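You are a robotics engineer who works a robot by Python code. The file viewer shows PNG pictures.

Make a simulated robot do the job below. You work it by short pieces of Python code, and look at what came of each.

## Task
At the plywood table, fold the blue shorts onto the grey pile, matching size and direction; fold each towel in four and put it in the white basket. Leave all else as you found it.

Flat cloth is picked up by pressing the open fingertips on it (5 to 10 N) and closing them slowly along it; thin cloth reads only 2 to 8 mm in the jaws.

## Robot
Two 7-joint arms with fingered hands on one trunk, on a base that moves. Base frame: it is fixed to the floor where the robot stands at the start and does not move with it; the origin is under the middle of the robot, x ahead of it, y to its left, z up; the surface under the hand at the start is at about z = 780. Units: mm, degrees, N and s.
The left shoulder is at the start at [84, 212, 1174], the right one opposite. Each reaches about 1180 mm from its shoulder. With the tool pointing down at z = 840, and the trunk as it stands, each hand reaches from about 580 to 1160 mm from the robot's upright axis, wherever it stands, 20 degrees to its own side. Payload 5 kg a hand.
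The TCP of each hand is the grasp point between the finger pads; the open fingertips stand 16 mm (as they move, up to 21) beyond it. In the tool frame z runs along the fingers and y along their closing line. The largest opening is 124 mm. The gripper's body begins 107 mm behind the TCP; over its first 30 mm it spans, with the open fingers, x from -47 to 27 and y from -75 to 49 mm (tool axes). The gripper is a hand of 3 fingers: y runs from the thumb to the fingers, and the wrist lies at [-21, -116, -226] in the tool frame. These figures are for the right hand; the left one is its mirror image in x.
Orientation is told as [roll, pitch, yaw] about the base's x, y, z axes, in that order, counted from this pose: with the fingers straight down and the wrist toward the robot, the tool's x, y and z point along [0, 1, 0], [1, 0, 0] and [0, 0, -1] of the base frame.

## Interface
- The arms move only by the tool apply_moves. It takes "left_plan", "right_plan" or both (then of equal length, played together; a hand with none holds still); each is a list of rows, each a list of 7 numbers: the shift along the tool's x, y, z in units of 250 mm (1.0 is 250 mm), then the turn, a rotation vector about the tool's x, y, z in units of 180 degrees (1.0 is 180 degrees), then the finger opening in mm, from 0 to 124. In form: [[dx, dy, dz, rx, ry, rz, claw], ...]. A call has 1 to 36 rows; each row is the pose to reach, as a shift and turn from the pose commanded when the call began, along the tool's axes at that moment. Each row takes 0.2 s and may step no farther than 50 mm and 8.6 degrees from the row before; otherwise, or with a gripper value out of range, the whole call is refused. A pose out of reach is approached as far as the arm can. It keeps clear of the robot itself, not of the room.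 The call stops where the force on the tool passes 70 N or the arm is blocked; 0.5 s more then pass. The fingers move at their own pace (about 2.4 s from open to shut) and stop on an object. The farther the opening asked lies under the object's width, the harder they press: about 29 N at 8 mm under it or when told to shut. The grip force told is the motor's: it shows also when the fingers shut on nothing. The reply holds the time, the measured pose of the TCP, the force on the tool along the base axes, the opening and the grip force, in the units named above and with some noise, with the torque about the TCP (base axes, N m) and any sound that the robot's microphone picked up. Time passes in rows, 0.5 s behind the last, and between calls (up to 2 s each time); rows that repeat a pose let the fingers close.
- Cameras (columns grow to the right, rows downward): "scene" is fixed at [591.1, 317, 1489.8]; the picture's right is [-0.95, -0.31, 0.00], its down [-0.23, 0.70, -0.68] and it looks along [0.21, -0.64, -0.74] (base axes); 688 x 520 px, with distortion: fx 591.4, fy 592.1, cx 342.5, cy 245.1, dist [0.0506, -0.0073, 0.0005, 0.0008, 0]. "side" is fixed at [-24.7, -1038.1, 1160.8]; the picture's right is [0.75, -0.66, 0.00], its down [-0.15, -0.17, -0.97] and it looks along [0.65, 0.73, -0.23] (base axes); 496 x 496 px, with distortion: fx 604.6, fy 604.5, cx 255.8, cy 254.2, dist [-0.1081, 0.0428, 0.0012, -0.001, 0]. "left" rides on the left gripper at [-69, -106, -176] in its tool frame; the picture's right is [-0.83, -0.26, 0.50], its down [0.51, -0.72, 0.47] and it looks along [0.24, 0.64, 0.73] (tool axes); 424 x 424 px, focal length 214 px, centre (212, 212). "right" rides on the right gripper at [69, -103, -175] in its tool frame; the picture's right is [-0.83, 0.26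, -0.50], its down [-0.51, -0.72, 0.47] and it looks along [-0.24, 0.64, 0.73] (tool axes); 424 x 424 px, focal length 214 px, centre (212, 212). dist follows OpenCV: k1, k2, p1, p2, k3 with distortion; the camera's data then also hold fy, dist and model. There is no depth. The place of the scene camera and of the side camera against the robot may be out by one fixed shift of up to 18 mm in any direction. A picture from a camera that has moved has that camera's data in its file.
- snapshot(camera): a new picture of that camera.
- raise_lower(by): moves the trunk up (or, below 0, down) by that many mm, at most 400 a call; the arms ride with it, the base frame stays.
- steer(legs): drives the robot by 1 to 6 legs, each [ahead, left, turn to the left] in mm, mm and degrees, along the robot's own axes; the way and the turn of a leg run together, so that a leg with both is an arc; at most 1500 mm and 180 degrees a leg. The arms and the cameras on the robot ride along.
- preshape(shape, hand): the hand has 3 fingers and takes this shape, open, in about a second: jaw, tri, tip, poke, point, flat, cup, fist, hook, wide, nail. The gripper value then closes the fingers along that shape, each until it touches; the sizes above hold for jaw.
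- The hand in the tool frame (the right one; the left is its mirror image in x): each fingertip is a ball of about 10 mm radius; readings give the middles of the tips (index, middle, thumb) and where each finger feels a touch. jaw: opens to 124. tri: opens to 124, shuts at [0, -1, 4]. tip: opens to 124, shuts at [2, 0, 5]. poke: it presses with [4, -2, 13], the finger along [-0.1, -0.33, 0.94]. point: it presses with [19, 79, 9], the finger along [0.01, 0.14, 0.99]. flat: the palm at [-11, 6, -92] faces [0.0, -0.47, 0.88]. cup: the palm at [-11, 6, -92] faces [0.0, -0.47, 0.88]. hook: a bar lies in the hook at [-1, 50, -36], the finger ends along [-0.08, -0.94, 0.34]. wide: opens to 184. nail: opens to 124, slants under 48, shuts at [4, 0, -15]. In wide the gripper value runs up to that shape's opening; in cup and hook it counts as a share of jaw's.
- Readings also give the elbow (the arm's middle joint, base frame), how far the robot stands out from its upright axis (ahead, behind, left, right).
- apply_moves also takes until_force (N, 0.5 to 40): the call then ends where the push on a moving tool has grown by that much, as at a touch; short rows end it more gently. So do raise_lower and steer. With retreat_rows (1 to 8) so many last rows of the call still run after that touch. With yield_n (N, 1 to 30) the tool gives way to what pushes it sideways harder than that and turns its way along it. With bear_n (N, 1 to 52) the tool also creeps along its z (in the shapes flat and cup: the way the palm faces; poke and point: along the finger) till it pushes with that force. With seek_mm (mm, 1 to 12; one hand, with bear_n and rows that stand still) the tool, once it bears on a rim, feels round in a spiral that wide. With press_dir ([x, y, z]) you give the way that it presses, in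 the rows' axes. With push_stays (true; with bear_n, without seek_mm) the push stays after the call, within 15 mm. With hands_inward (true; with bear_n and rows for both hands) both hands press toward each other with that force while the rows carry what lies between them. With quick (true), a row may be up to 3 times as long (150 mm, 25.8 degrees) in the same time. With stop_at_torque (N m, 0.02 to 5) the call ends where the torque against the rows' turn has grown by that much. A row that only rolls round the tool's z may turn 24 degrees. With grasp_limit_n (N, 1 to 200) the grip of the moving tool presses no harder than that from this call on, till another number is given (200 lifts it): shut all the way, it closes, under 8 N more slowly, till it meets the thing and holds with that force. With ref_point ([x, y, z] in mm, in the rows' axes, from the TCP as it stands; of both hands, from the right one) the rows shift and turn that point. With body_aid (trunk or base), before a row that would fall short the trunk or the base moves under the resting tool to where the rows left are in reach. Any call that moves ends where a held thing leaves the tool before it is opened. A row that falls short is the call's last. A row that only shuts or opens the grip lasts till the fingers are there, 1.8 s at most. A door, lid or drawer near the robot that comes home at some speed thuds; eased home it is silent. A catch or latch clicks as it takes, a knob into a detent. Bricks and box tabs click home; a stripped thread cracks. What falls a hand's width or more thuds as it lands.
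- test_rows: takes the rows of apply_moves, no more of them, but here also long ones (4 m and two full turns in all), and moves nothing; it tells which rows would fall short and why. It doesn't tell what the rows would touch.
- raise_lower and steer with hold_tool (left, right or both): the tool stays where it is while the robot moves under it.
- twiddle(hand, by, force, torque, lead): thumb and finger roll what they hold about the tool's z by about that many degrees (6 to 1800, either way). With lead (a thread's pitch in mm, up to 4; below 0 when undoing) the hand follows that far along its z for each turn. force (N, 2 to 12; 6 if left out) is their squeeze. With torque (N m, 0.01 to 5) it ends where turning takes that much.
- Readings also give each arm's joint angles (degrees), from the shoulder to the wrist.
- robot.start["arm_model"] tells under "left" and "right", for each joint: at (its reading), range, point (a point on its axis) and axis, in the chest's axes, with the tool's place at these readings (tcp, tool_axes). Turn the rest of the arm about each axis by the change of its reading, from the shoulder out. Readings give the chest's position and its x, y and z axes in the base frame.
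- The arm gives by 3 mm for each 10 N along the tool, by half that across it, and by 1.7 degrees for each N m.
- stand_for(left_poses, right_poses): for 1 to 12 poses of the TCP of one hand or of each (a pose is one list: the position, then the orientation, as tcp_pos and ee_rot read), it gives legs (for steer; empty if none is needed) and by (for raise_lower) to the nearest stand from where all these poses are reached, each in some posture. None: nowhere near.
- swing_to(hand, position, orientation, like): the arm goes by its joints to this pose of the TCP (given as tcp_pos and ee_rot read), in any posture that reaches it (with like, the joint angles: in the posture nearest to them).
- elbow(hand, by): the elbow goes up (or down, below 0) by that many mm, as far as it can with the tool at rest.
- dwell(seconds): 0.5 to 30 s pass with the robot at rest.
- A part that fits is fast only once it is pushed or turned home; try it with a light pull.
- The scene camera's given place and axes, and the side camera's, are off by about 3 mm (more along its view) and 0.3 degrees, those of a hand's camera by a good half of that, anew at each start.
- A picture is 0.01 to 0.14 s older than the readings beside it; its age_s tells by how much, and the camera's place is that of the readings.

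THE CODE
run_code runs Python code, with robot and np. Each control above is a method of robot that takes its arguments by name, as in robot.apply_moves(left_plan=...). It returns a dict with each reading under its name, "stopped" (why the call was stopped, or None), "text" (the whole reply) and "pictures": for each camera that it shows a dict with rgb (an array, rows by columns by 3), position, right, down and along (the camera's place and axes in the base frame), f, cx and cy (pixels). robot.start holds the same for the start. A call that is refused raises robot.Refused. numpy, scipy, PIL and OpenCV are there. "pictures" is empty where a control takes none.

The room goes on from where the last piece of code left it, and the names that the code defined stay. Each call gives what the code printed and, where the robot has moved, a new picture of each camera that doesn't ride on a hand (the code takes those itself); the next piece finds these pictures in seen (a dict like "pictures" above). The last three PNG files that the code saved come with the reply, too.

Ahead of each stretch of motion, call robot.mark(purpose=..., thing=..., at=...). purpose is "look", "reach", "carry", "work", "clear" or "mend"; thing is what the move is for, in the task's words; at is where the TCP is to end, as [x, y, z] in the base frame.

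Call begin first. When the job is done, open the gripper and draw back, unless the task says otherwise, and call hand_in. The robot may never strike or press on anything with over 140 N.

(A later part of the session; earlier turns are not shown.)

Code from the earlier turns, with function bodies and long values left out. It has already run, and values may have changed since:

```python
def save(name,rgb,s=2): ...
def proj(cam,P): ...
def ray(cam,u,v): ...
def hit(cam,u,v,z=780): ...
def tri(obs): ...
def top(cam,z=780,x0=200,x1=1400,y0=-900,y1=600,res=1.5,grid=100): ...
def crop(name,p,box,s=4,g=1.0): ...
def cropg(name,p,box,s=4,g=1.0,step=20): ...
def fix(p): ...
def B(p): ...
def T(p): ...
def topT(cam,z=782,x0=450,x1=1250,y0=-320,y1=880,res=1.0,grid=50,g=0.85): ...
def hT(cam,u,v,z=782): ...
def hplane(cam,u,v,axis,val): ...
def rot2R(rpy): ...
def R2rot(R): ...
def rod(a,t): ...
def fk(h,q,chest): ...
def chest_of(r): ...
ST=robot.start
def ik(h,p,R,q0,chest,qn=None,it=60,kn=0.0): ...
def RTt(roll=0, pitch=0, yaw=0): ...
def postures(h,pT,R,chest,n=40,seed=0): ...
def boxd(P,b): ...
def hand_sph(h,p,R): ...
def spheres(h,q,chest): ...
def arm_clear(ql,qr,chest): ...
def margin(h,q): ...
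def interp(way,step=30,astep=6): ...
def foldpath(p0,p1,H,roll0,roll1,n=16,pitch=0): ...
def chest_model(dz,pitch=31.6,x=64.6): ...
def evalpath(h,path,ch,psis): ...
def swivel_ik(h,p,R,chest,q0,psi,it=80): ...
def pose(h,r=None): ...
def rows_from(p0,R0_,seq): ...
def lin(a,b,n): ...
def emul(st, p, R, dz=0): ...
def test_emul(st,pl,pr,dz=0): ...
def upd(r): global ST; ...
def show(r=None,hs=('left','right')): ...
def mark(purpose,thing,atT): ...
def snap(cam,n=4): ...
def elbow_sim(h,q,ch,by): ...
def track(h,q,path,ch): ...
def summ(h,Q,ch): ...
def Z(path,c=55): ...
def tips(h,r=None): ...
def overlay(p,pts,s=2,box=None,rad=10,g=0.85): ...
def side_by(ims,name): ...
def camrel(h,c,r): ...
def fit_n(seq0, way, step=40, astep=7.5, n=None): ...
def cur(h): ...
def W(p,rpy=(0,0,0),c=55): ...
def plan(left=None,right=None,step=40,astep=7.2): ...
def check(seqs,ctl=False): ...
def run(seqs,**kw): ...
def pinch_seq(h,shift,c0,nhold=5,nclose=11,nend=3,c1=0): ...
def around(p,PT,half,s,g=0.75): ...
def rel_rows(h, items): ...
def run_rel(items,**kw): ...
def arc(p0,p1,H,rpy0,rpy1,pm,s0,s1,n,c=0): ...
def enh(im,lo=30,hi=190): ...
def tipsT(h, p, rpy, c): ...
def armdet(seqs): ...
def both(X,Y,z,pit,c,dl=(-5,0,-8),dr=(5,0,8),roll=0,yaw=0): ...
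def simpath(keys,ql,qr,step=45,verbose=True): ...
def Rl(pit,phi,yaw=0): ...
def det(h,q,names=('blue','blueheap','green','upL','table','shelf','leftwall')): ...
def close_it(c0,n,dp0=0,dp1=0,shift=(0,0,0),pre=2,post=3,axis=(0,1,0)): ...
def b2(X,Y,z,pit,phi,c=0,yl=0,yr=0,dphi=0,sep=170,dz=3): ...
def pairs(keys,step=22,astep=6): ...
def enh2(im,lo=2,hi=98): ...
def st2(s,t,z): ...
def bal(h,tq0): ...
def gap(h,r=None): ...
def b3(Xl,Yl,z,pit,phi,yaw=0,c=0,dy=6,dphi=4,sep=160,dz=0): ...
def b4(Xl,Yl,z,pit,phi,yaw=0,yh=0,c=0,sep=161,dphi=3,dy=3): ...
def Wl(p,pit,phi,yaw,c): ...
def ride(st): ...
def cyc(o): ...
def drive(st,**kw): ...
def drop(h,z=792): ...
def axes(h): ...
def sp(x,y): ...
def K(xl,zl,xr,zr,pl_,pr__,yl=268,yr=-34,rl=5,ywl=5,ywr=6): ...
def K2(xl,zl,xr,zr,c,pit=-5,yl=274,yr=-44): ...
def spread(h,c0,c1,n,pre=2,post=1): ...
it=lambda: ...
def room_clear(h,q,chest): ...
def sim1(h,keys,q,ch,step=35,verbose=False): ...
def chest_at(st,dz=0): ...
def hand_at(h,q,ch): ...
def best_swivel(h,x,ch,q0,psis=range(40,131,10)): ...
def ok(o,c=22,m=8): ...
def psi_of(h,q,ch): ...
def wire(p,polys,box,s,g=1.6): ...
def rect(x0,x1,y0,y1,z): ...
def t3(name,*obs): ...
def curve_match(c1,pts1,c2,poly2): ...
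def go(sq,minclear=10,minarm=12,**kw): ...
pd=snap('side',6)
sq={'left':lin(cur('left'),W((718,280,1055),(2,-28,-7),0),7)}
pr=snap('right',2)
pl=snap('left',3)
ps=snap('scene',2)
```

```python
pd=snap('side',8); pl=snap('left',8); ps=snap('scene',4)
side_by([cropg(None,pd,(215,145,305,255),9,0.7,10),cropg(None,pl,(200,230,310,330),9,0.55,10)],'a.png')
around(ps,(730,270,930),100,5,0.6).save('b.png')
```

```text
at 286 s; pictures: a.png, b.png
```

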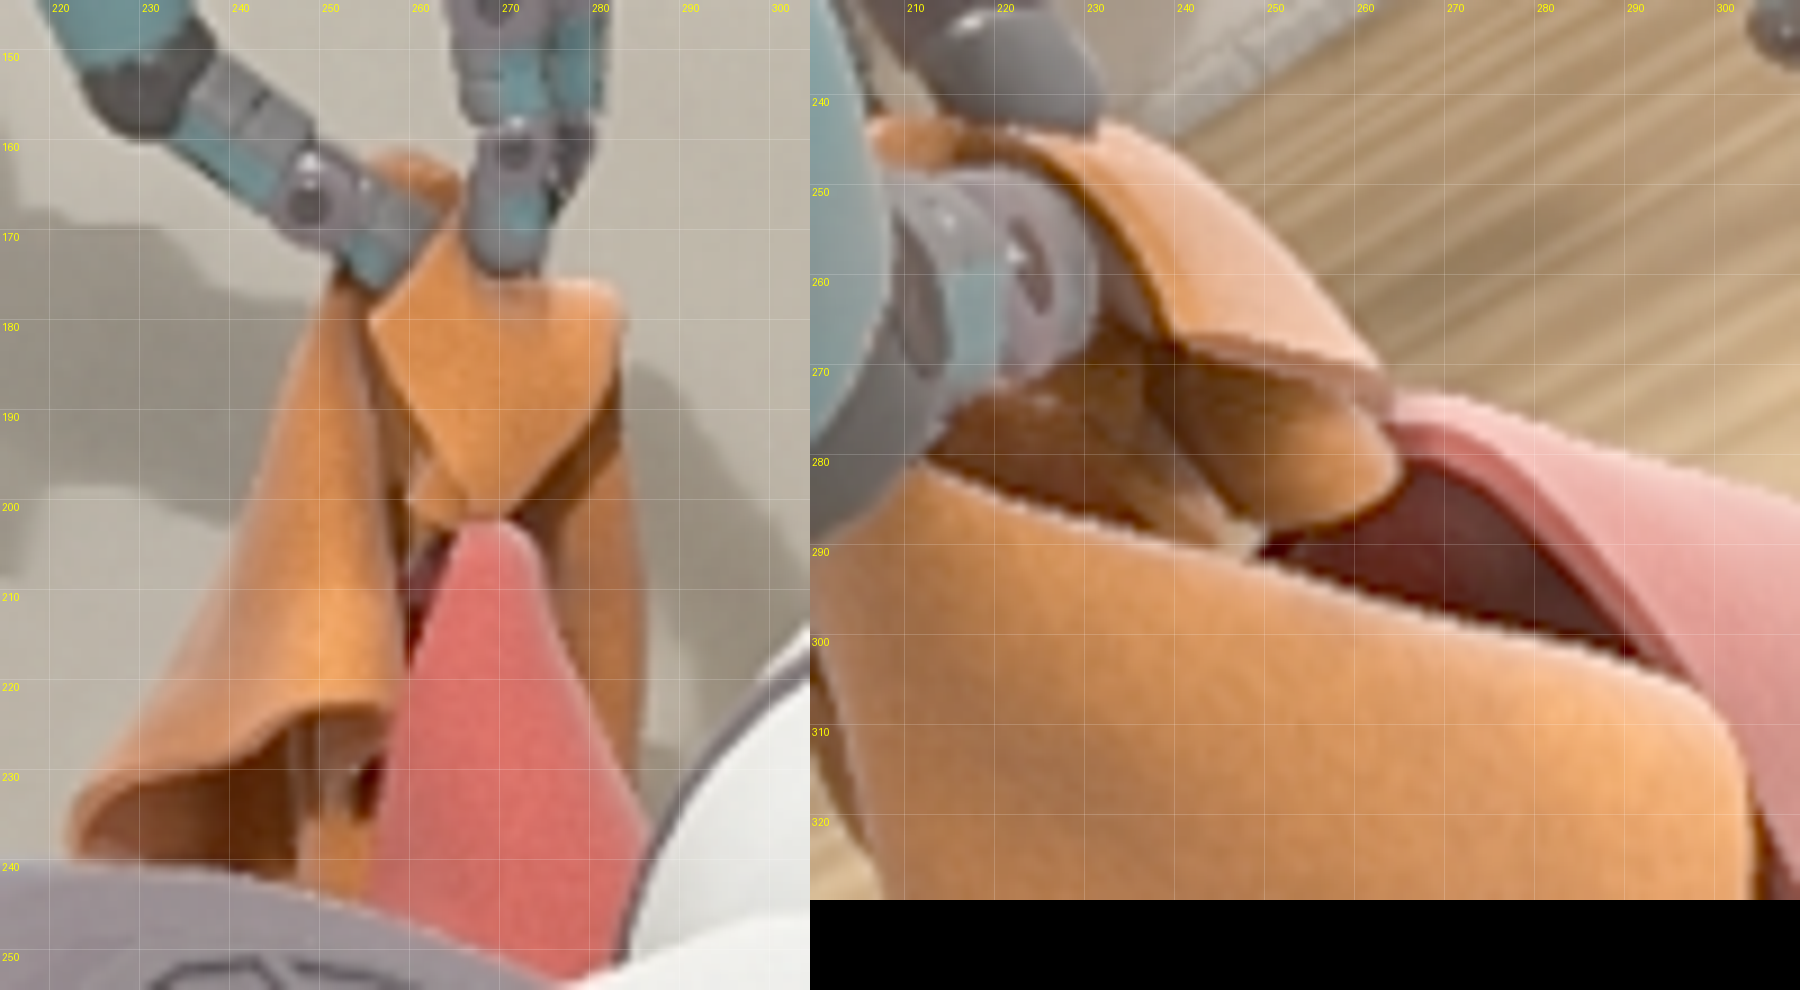

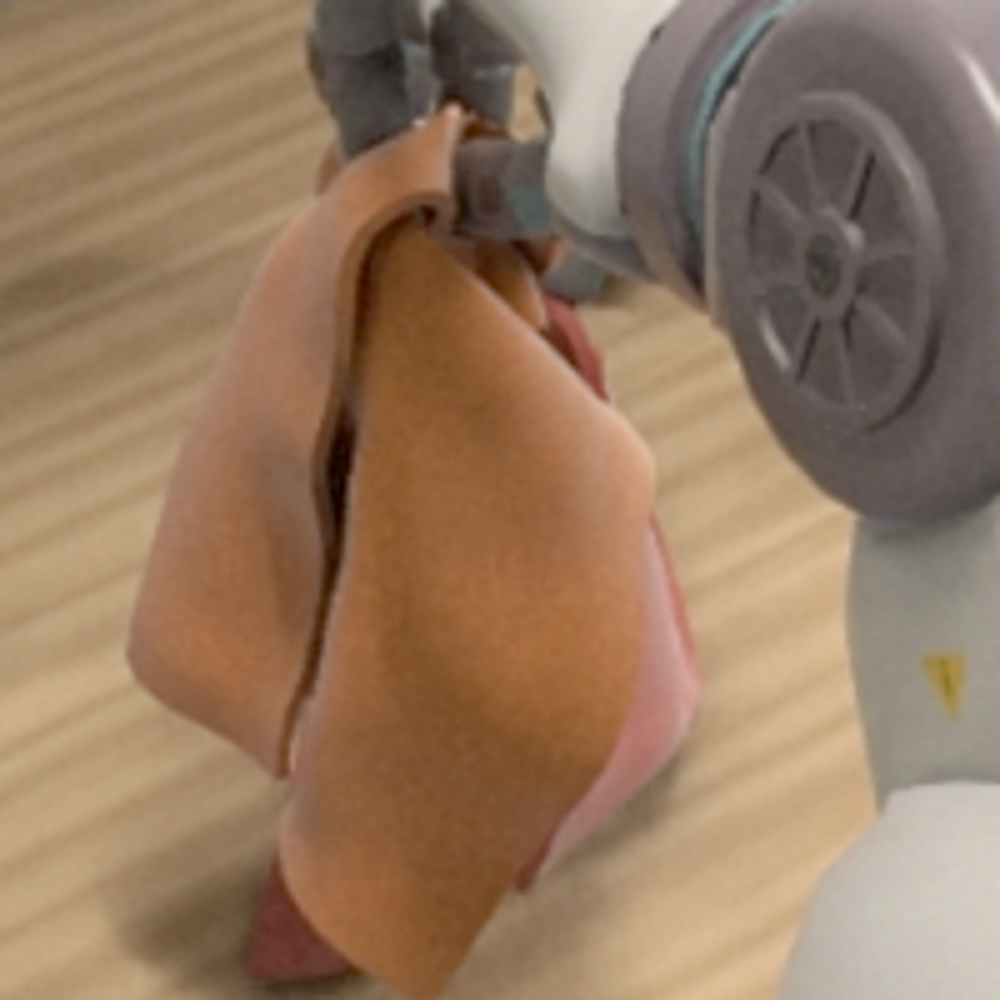

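```python
pr=snap('right',6)
side_by([cropg(None,pr,(0,90,200,310),4,0.7,20),cropg(None,pl,(260,230,424,424),5,0.7,20)],'a.png')
side_by([topT(pr,786,680,950,30,330,0.4),topT(pl,786,680,950,30,330,0.4)],'b.png')
t3('red corner',(pr,144,266),(pl,354,263)); t3('junction',(pd,268,202),(pl,264,275))
```

```text
red corner [857. 133. 797.] [[np.float64(-1.8), np.float64(3.5)], [np.float64(-1.9), np.float64(-0.6)]]
junction [724. 259. 999.] [[np.float64(-1.2), np.float64(1.4)], [np.float64(-2.0), np.float64(-2.9)]]
at 286 s; pictures: a.png, b.png
```

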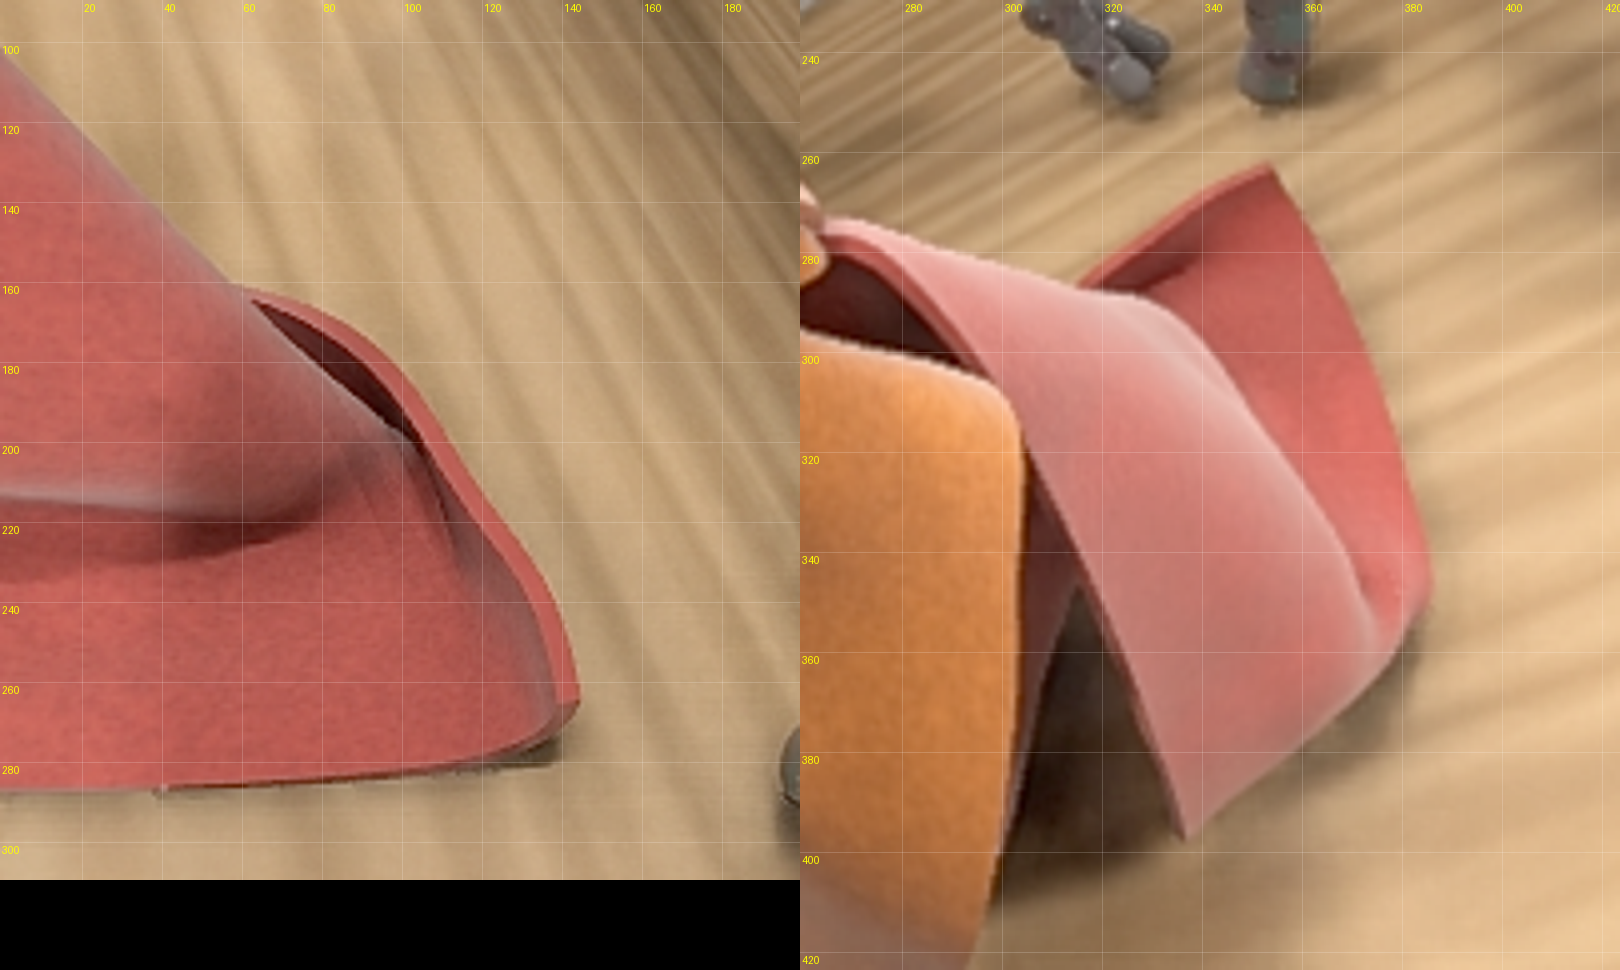

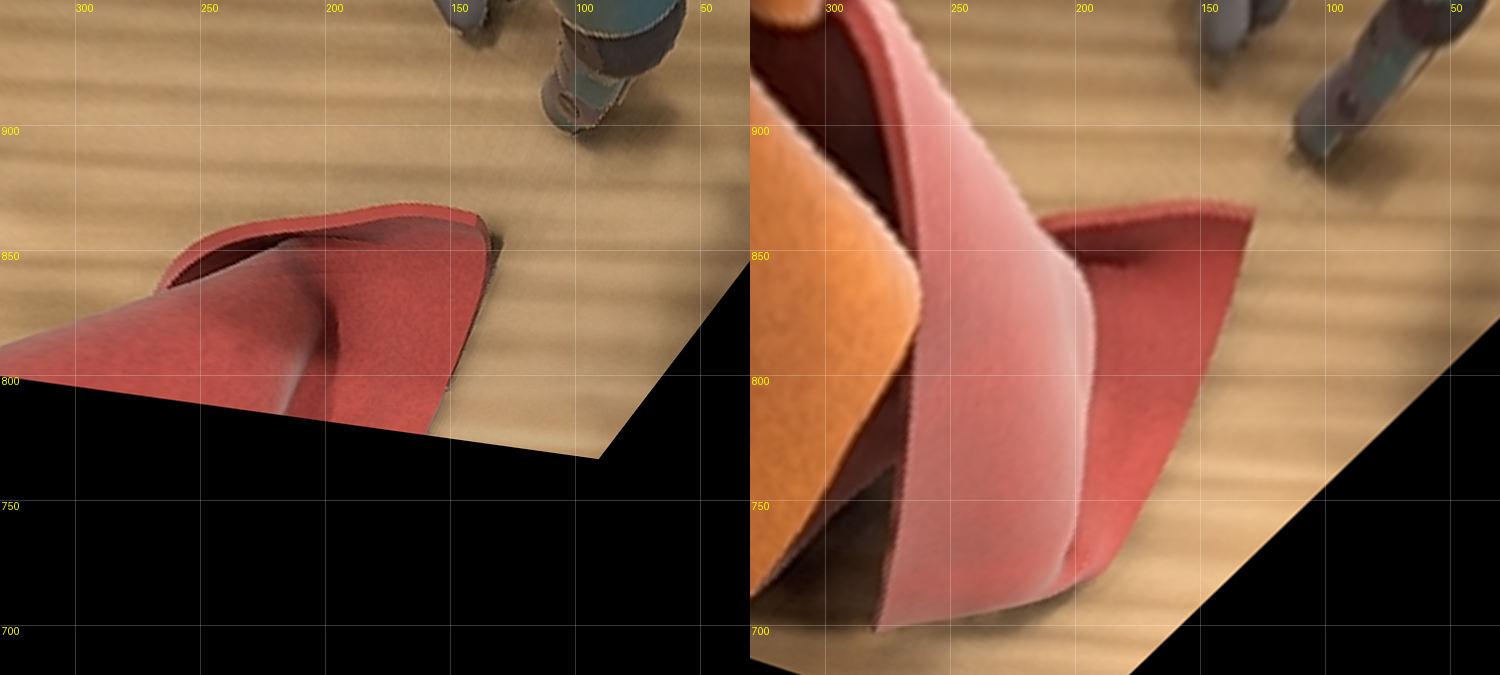

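```python
keys=[(W((719,288,1054),(3,-28,-7),0),W((915,112,835),(5,-12,45),35)),(W((722,305,1050),(5,-28,-7),0),W((855,130,855),(2,-10,75),48)),(W((725,325,1045),(8,-28,-7),0),W((815,175,845),(0,-5,100),55))]
sq=pairs(keys,step=22,astep=7)
mark('reach','red towel corner',(815,175,845))
r=go(sq); print(gap('left'))
pr=snap('right',3); pl=snap('left',3)
side_by([cropg(None,pr,(0,0,424,424),2,0.7,0),cropg(None,pl,(0,0,424,424),2,0.7,0)],'a.png')
side_by([topT(pr,786,680,950,80,380,0.4),topT(pl,786,680,950,80,380,0.4)],'b.png')
```

```text
left 11 err 0 margin 32 ('blueheap', 37) at 10 end q [ 78.  33. -27. 110.  40. -68.   9.] el [181. 434. 917.]
right 11 err 0 margin 51 ('shelf', 5) at 10 end q [ 98.  30. -64.  73.  94. -64. -42.] el [ 627. -330. 1021.]
arms 165
Traceback (most recent call last):
  File "code136", line 4, in <module>
    r=go(sq); print(gap('left'))
  File "code126", line 9, in go
    if bad or a<minarm or n>36: raise RuntimeError(f'not run: {bad} arms {a} rows {n}')
                                ^^^^^^^^^^^^^^^^^^^^^^^^^^^^^^^^^^^^^^^^^^^^^^^^^^^^^^^
RuntimeError: not run: ['right'] arms 165 rows 11
at 286 s; pictures: none, as the robot has not moved
```

```python
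keys=[(W((719,288,1054),(3,-28,-7),0),W((915,112,832),(3,-14,45),35)),(W((722,305,1050),(5,-28,-7),0),W((850,130,850),(-3,-14,75),48)),(W((725,325,1045),(8,-28,-7),0),W((805,172,838),(-4,-10,98),55))]
sq=pairs(keys,step=22,astep=7)
mark('reach','red towel corner',(805,172,838))
r=go(sq); print(gap('left'))
pr=snap('right',3); pl=snap('left',3)
side_by([cropg(None,pr,(0,0,424,424),2,0.7,0),cropg(None,pl,(0,0,424,424),2,0.7,0)],'a.png')
side_by([topT(pr,786,680,950,80,380,0.4),topT(pl,786,680,950,80,380,0.4)],'b.png')
```

```text
left 11 err 0 margin 32 ('blueheap', 37) at 10 end q [ 78.  33. -27. 110.  40. -68.   9.] el [181. 434. 917.]
right 11 err 0 margin 56 ('shelf', 37) at 10 end q [ 97.  34. -66.  81.  93. -54. -40.] el [ 621. -368. 1014.]
arms 171
t 288.9 stopped None base [-79.5, -127.8, -9.7] chest [-13.6, -141.6, 1185.3]
  left T [ 725.   325.3 1044.8] rpy [  7.7 -27.9  -6.9] F [ 0.   0.3 -0.3] w 5.9 g 29.5 el [181. 435. 917.] q [ 78.  33. -27. 110.  40. -68.   9.] ('blueheap', 37)
  right T [805.2 170.4 822.9] rpy [ -4.2 -10.   97.8] F [0.2 0.1 0. ] w 54.4 g 0.0 el [ 619. -370. 1004.] q [ 95.  34. -66.  81.  92. -54. -40.] ('shelf', 49)
  extra {"left joints allow a turn about the tool's z of": [200.0, -120.0], "right joints allow a turn about the tool's z of": [200.0, -140.0]}
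[18.4 20.4]
at 289 s; pictures: scene, side, a.png, b.png
```

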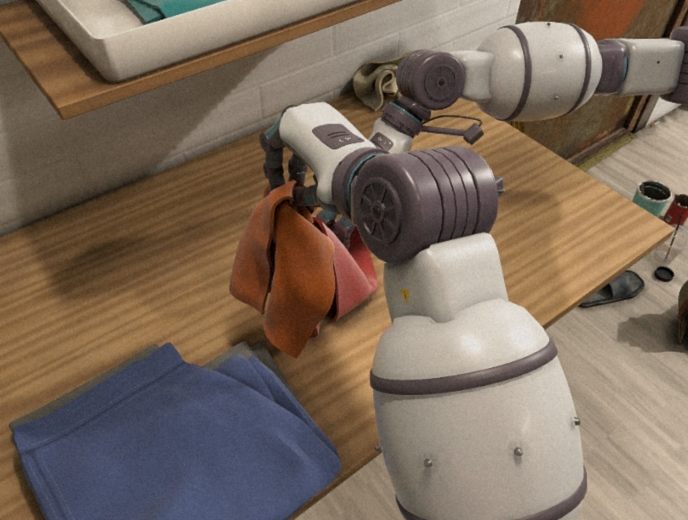

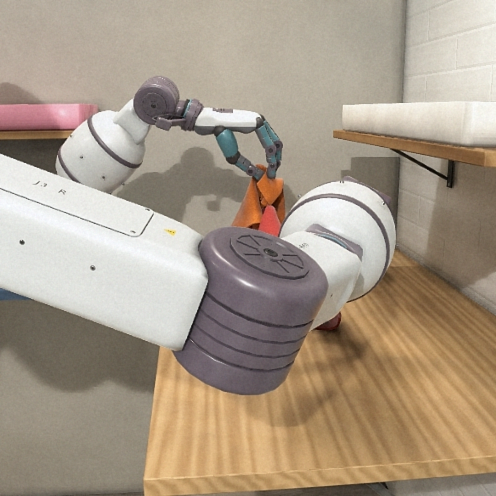

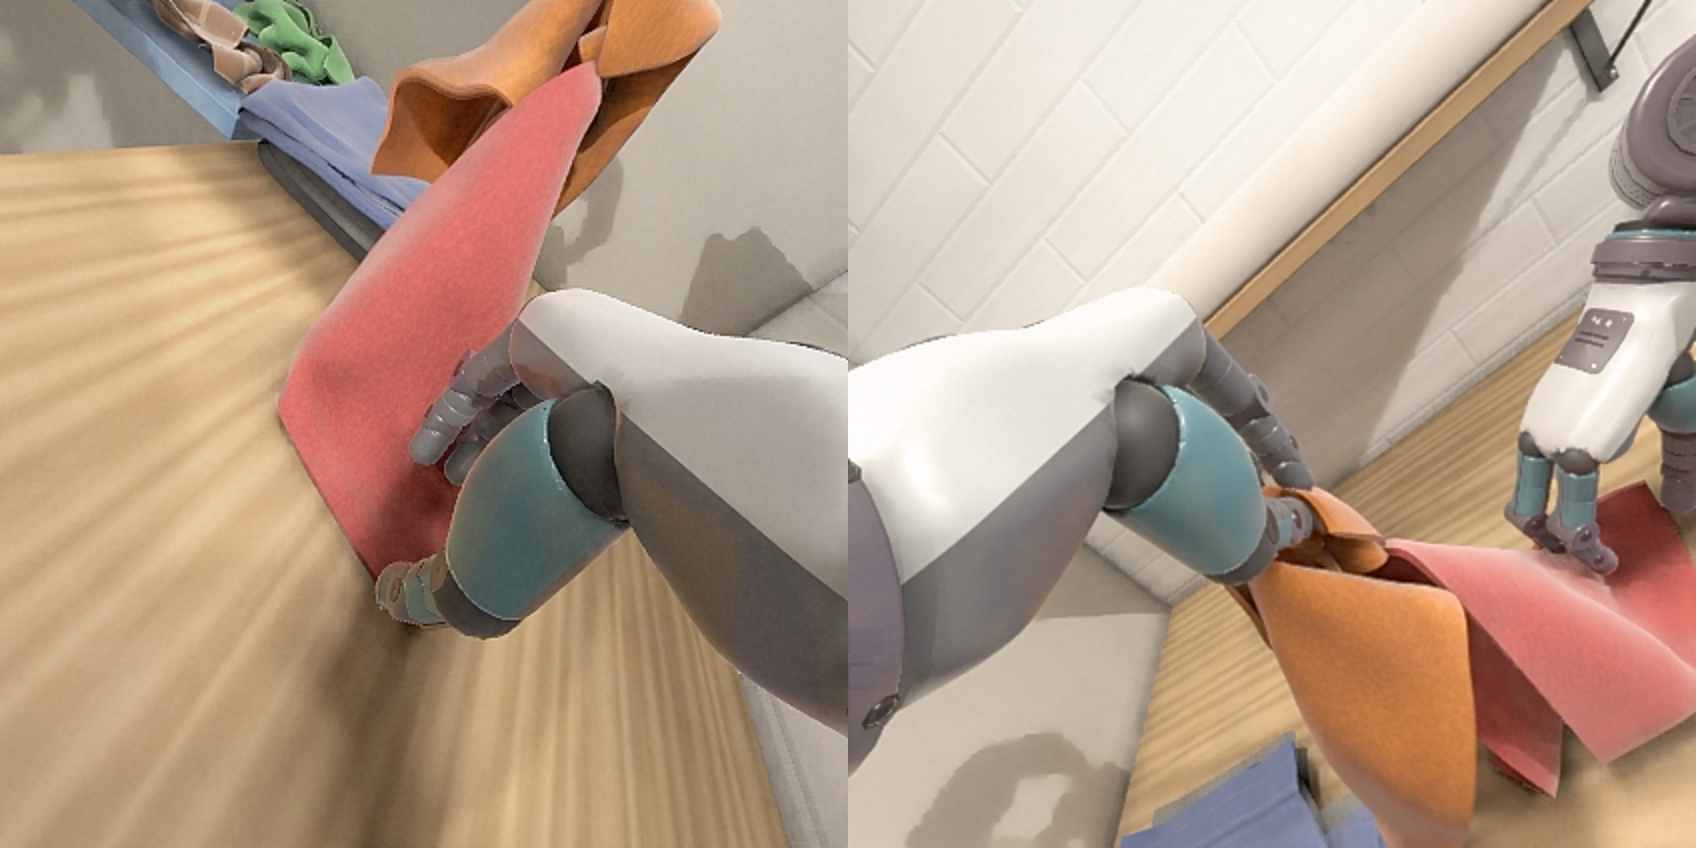

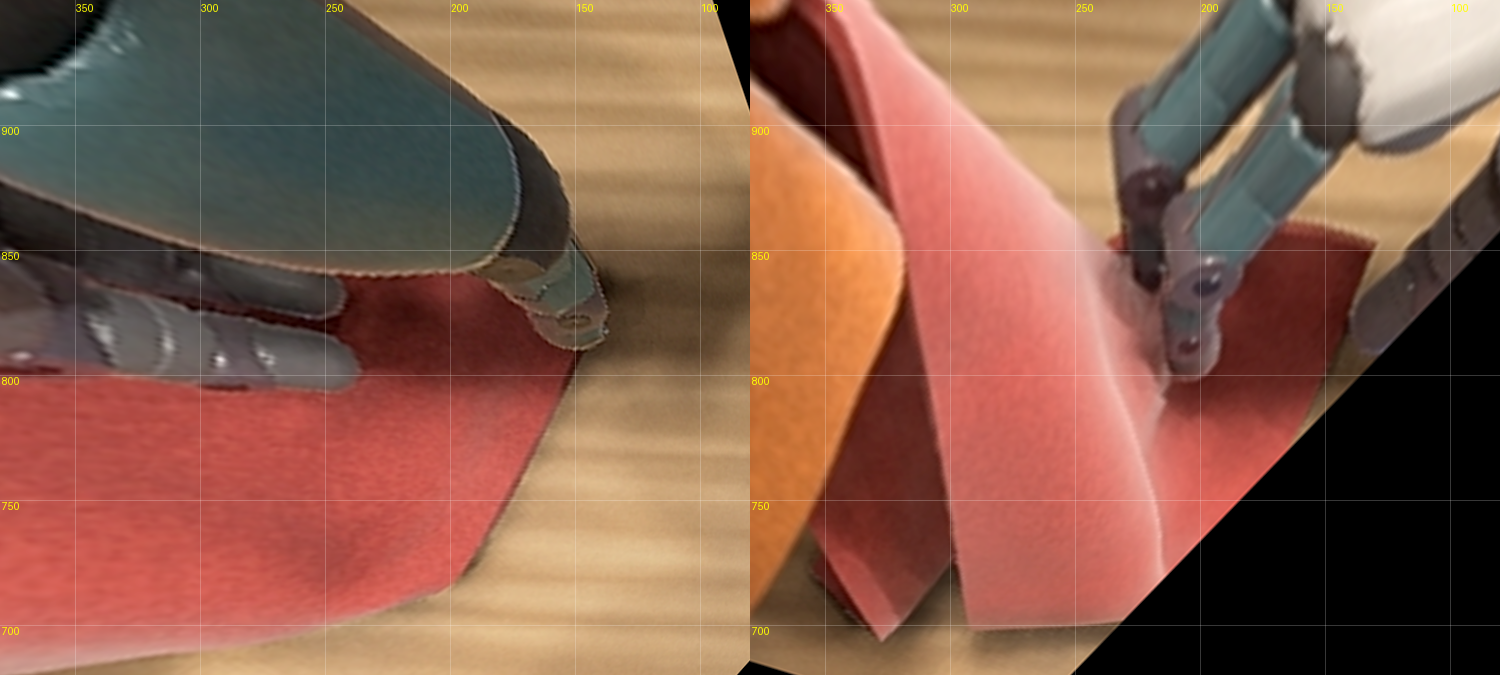

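```python
sq={'right':lin(cur('right'),W((828,189,807),(-1,-2,105),55),3)}
mark('reach','red towel corner',(828,189,797))
r=go(sq); tq0=T(ST['right_wrist_torque'])
r=run_rel({'right':[([0,0,0],[0,0,0],55)]*7},bear_n=11); bal('right',tq0)
pl=snap('left',3); pr=snap('right',3)
side_by([cropg(None,pr,(100,150,310,360),4,0.7,0),cropg(None,pl,(290,190,424,350),5,0.7,0)],'a.png'); print(T(tips('right')))
```

```text
right 3 err 0 margin 49 ('shelf', 23) at 2 end q [100.  26. -68.  66.  96. -65. -51.] el [ 630. -294. 1023.]
arms 185
t 290.6 stopped None base [-79.5, -127.8, -9.7] chest [-13.1, -141.4, 1184.7]
  right T [828.  189.5 806.7] rpy [ -0.8  -2.  105.1] F [-0.1  0.5  1. ] w 54.8 g 0.2 el [ 630. -294. 1024.] q [100.  26. -68.  65.  96. -65. -51.] ('shelf', 23)
  extra {"right joints allow a turn about the tool's z of": [160.0, -60.0]}
t 292.5 stopped None base [-79.5, -127.8, -9.6] chest [-14.4, -141.6, 1185.0]
  right T [829.2 189.6 800.2] rpy [ -1.1  -1.5 104.9] F [-0.6  0.5 11.4] w 54.8 g 0.0 el [ 629. -290. 1022.] q [100.  26. -68.  65.  96. -65. -51.] ('shelf', 27)
  extra {'left_mean force': [0.11, -0.16, -0.71], 'right_mean force': [-0.11, 0.6, 7.39], "right joints allow a turn about the tool's z of": [160.0, -60.0]}
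   tq [-37.4 -12.8   4. ] tips [[8.1, 37.2, 5.0], [-16.0, 37.4, 4.5], [0.5, -38.0, 3.4]]
right centre of pressure along closing line, mm (neg=thumb): -27.2 F 11.4
[[811.9 223.6 796. ]
 [835.1 230.  797. ]
 [838.5 152.9 795.8]]
at 293 s; pictures: scene, side, a.png
```

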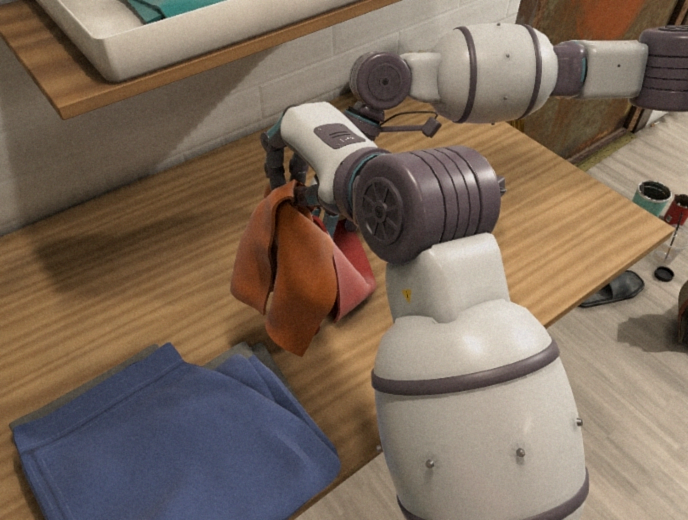

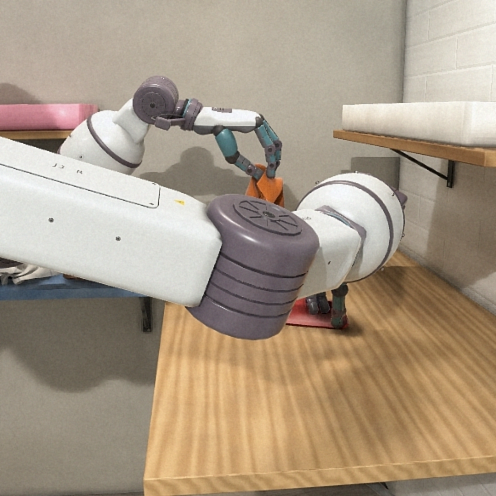

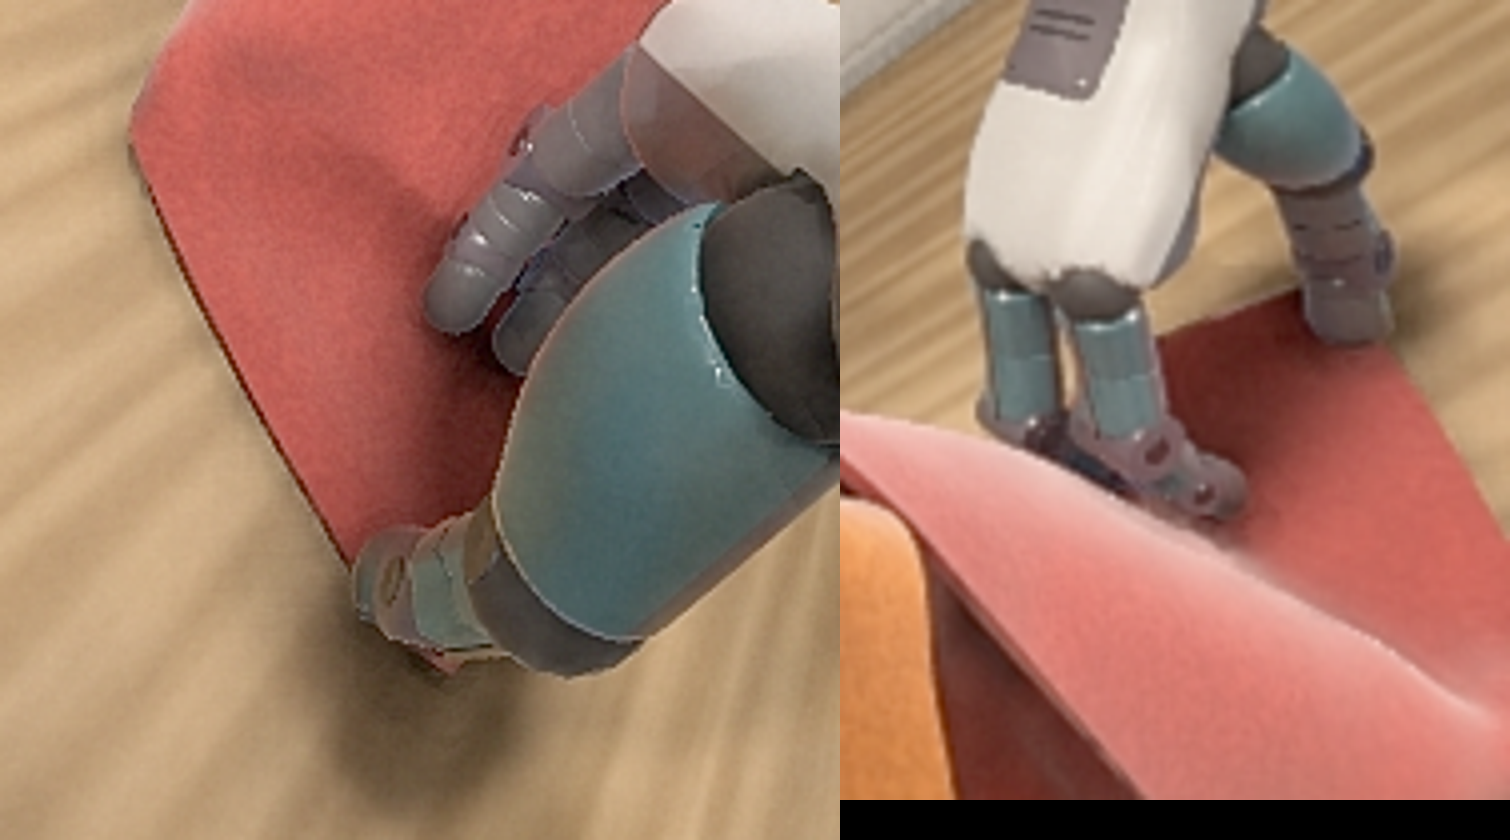

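```python
ax,ay=axes('right')
mark('work','red towel corner',(826,201,798))
r=run_rel({'right':close_it(55,14,2,2,shift=ay*12,axis=ax,pre=2,post=3)},bear_n=11)
print(gap('right'))
pl=snap('left',3); pr=snap('right',3)
side_by([cropg(None,pr,(100,150,310,360),4,0.7,0),cropg(None,pl,(290,190,424,350),5,0.7,0)],'a.png')
```

```text
t 298.3 stopped None base [-79.5, -127.8, -9.6] chest [-14.5, -141.9, 1185.0]
  right T [825.7 200.9 798. ] rpy [ -1.1   0.  104.9] F [ 1.7 -0.7 12.1] w 9.2 g 28.5 el [ 630. -277. 1023.] q [100.  24. -69.  64.  94. -65. -50.] ('shelf', 28)
  extra {'left_mean force': [0.09, -0.04, -0.82], 'right_mean force': [-0.42, -1.88, 11.75], "right joints allow a turn about the tool's z of": [150.0, -50.0]}
   tq [4.6 5.7 2. ] tips [[7.9, 10.4, 3.6], [-14.8, 13.0, 2.9], [1.8, -10.8, 1.7]]
[21.2 23.8]
at 298 s; pictures: scene, side, a.png
```

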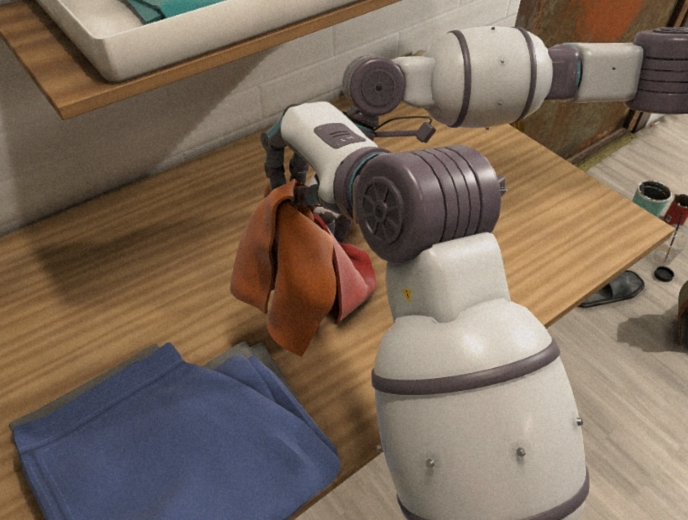

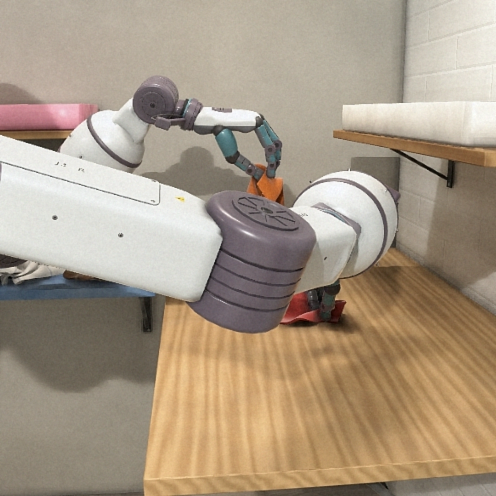

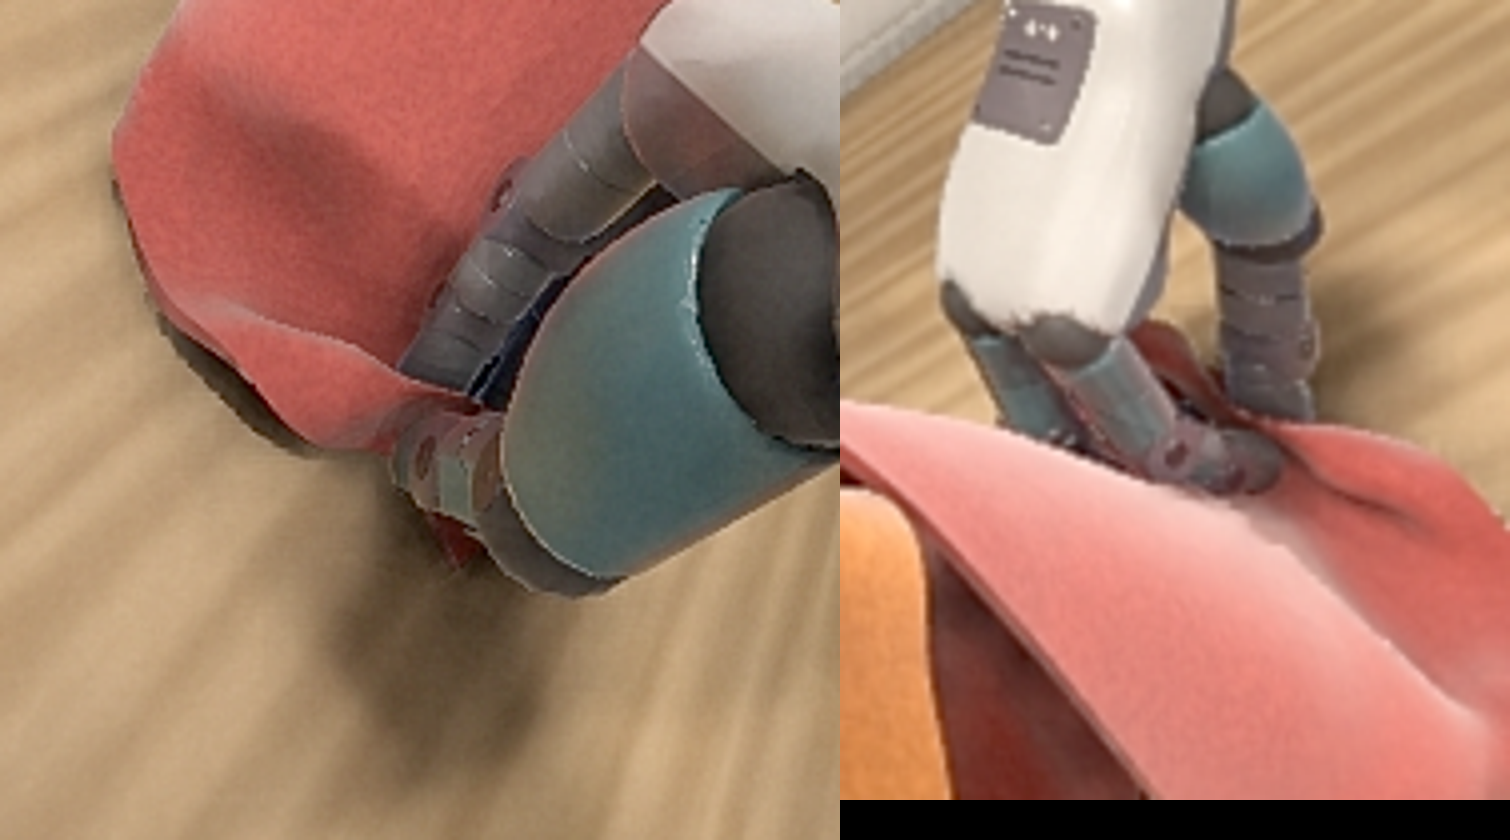

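```python
keys=[(W((740,310,975),(6,-26,-7),0),W((815,110,830),(-2,-5,95),0)),(W((765,285,885),(4,-22,-7),0),W((800,-15,845),(-2,-8,80),0))]
sq=pairs(keys,step=22,astep=7)
mark('mend','red and orange towels, pull apart',(800,-15,845))
r=go(sq); print(gap('left'),gap('right'))
F0={h:T(ST[h+'_contact_force']) for h in ('left','right')}
pr=snap('right',2); pl=snap('left',2)
side_by([cropg(None,pr,(0,0,424,424),2,0.7,0),cropg(None,pl,(0,0,424,424),2,0.7,0)],'a.png')
```

```text
left 11 err 0 margin 34 ('blueheap', 32) at 2 end q [ 72.  28. -33. 101.  36. -60.   7.] el [181. 388. 863.]
right 11 err 0 margin 43 ('shelf', 26) at 1 end q [ 91.  57. -64. 101.  86. -49. -20.] el [ 570. -547. 1042.]
arms 157
t 301.1 stopped None base [-79.6, -127.9, -9.6] chest [-13.4, -142.0, 1184.8]
  left T [765.8 286.1 883.8] rpy [  4.1 -21.9  -6.9] F [ 0.  -0.6  0. ] w 5.5 g 28.9 el [182. 387. 861.] q [ 71.  28. -32. 101.  36. -60.   7.] ('blue', 41)
  right T [800.8 -14.6 839.6] rpy [-2.2 -8.  80.5] F [-0.1  0.8  0.2] w 7.0 g 28.8 el [ 569. -546. 1037.] q [ 90.  57. -63. 101.  86. -49. -21.] ('shelf', 68)
  extra {"left joints allow a turn about the tool's z of": [190.0, -140.0], "right joints allow a turn about the tool's z of": [170.0, -160.0]}
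[18.4 20.4] [21.2 21.2]
at 301 s; pictures: scene, side, a.png
```

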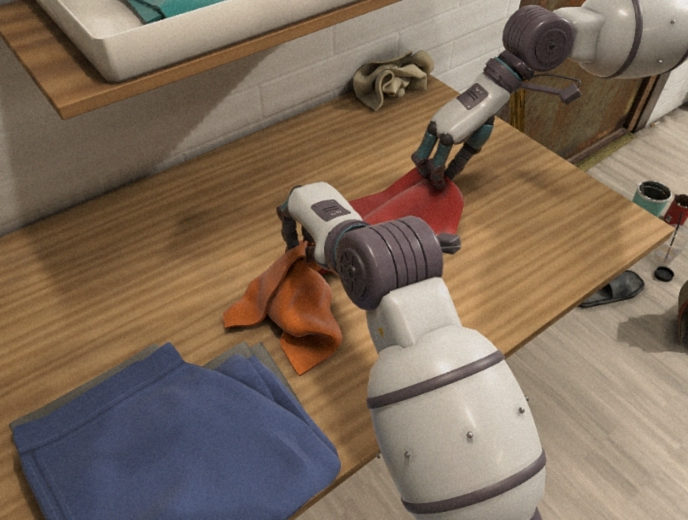

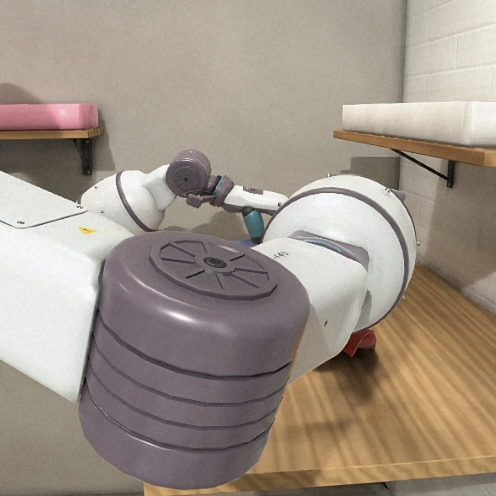

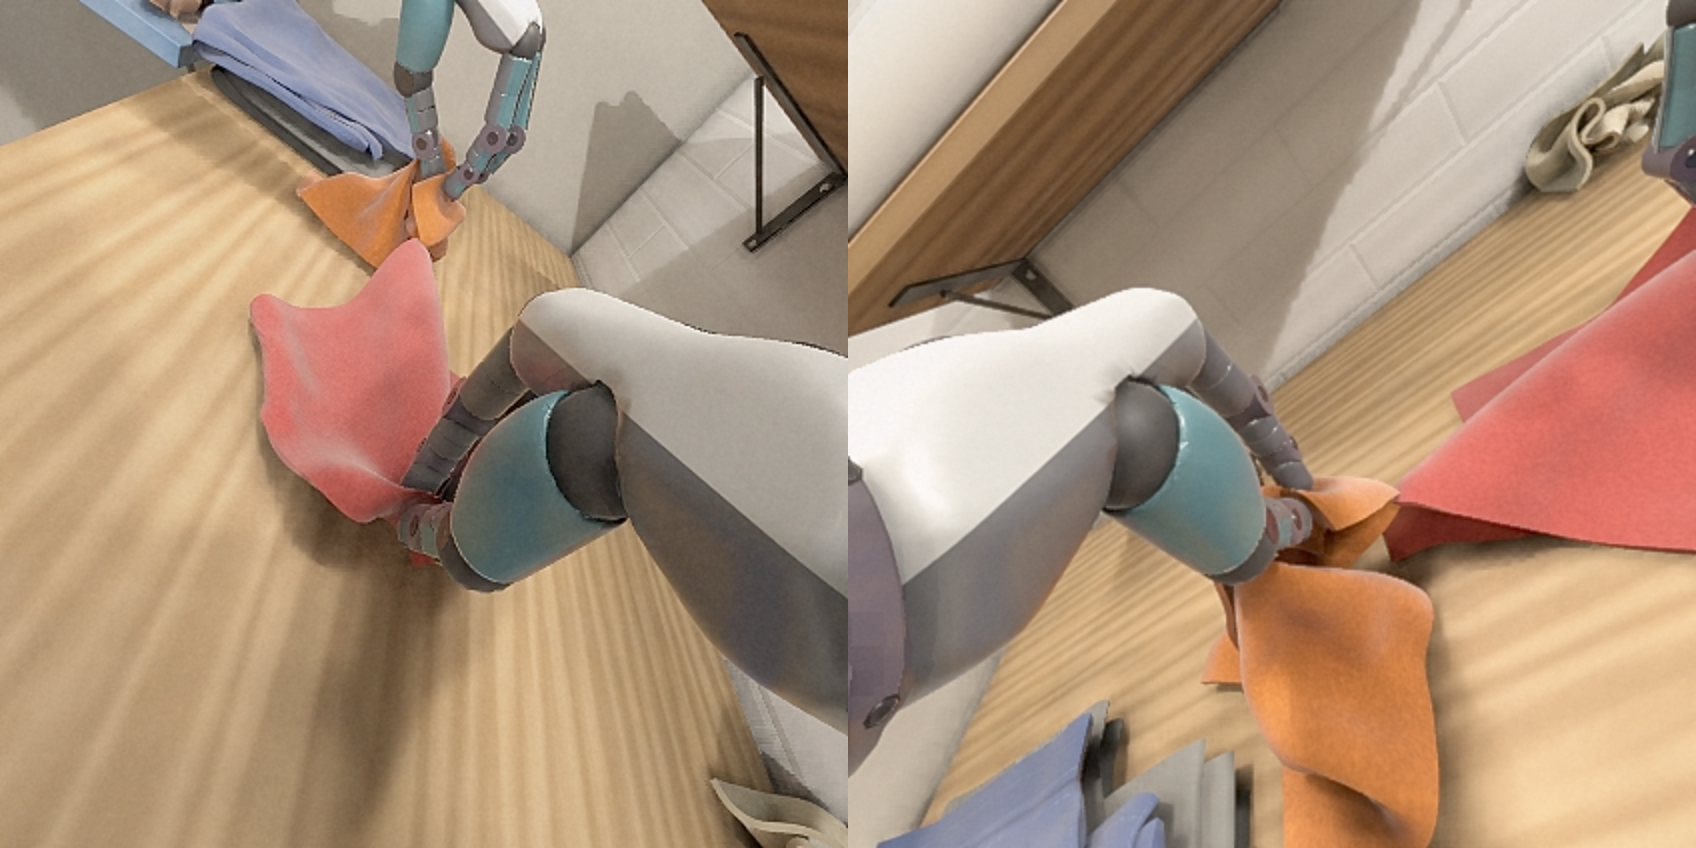

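```python
sq={'right':lin(cur('right'),W((810,-95,838),(-2,-8,76),0),14)}
r=go(sq,until_force=15); print(gap('left'),gap('right'),T(ST['left_contact_force']))
pr=snap('right',2); pl=snap('left',3)
side_by([cropg(None,pr,(0,0,424,424),2,0.7,0),cropg(None,pl,(190,170,402,382),4,0.7,0)],'a.png')
```

```text
right 14 err 0 margin 41 ('shelf', 69) at 0 end q [ 87.  65. -62. 103.  89. -46. -22.] el [ 535. -604. 1058.]
arms 218
t 305.0 stopped None base [-79.5, -127.8, -9.7] chest [-13.4, -141.9, 1184.9]
  right T [809.2 -93.9 837.7] rpy [-1.7 -8.  76.1] F [-1.1  5.9  0.7] w 6.7 g 28.9 el [ 536. -603. 1058.] q [ 88.  65. -62. 103.  90. -46. -22.] ('shelf', 96)
  extra {"right joints allow a turn about the tool's z of": [170.0, -160.0]}
[18.4 20.4] [21.2 21.2] [ 0.6 -5.9 -0.9]
at 305 s; pictures: scene, side, a.png
```

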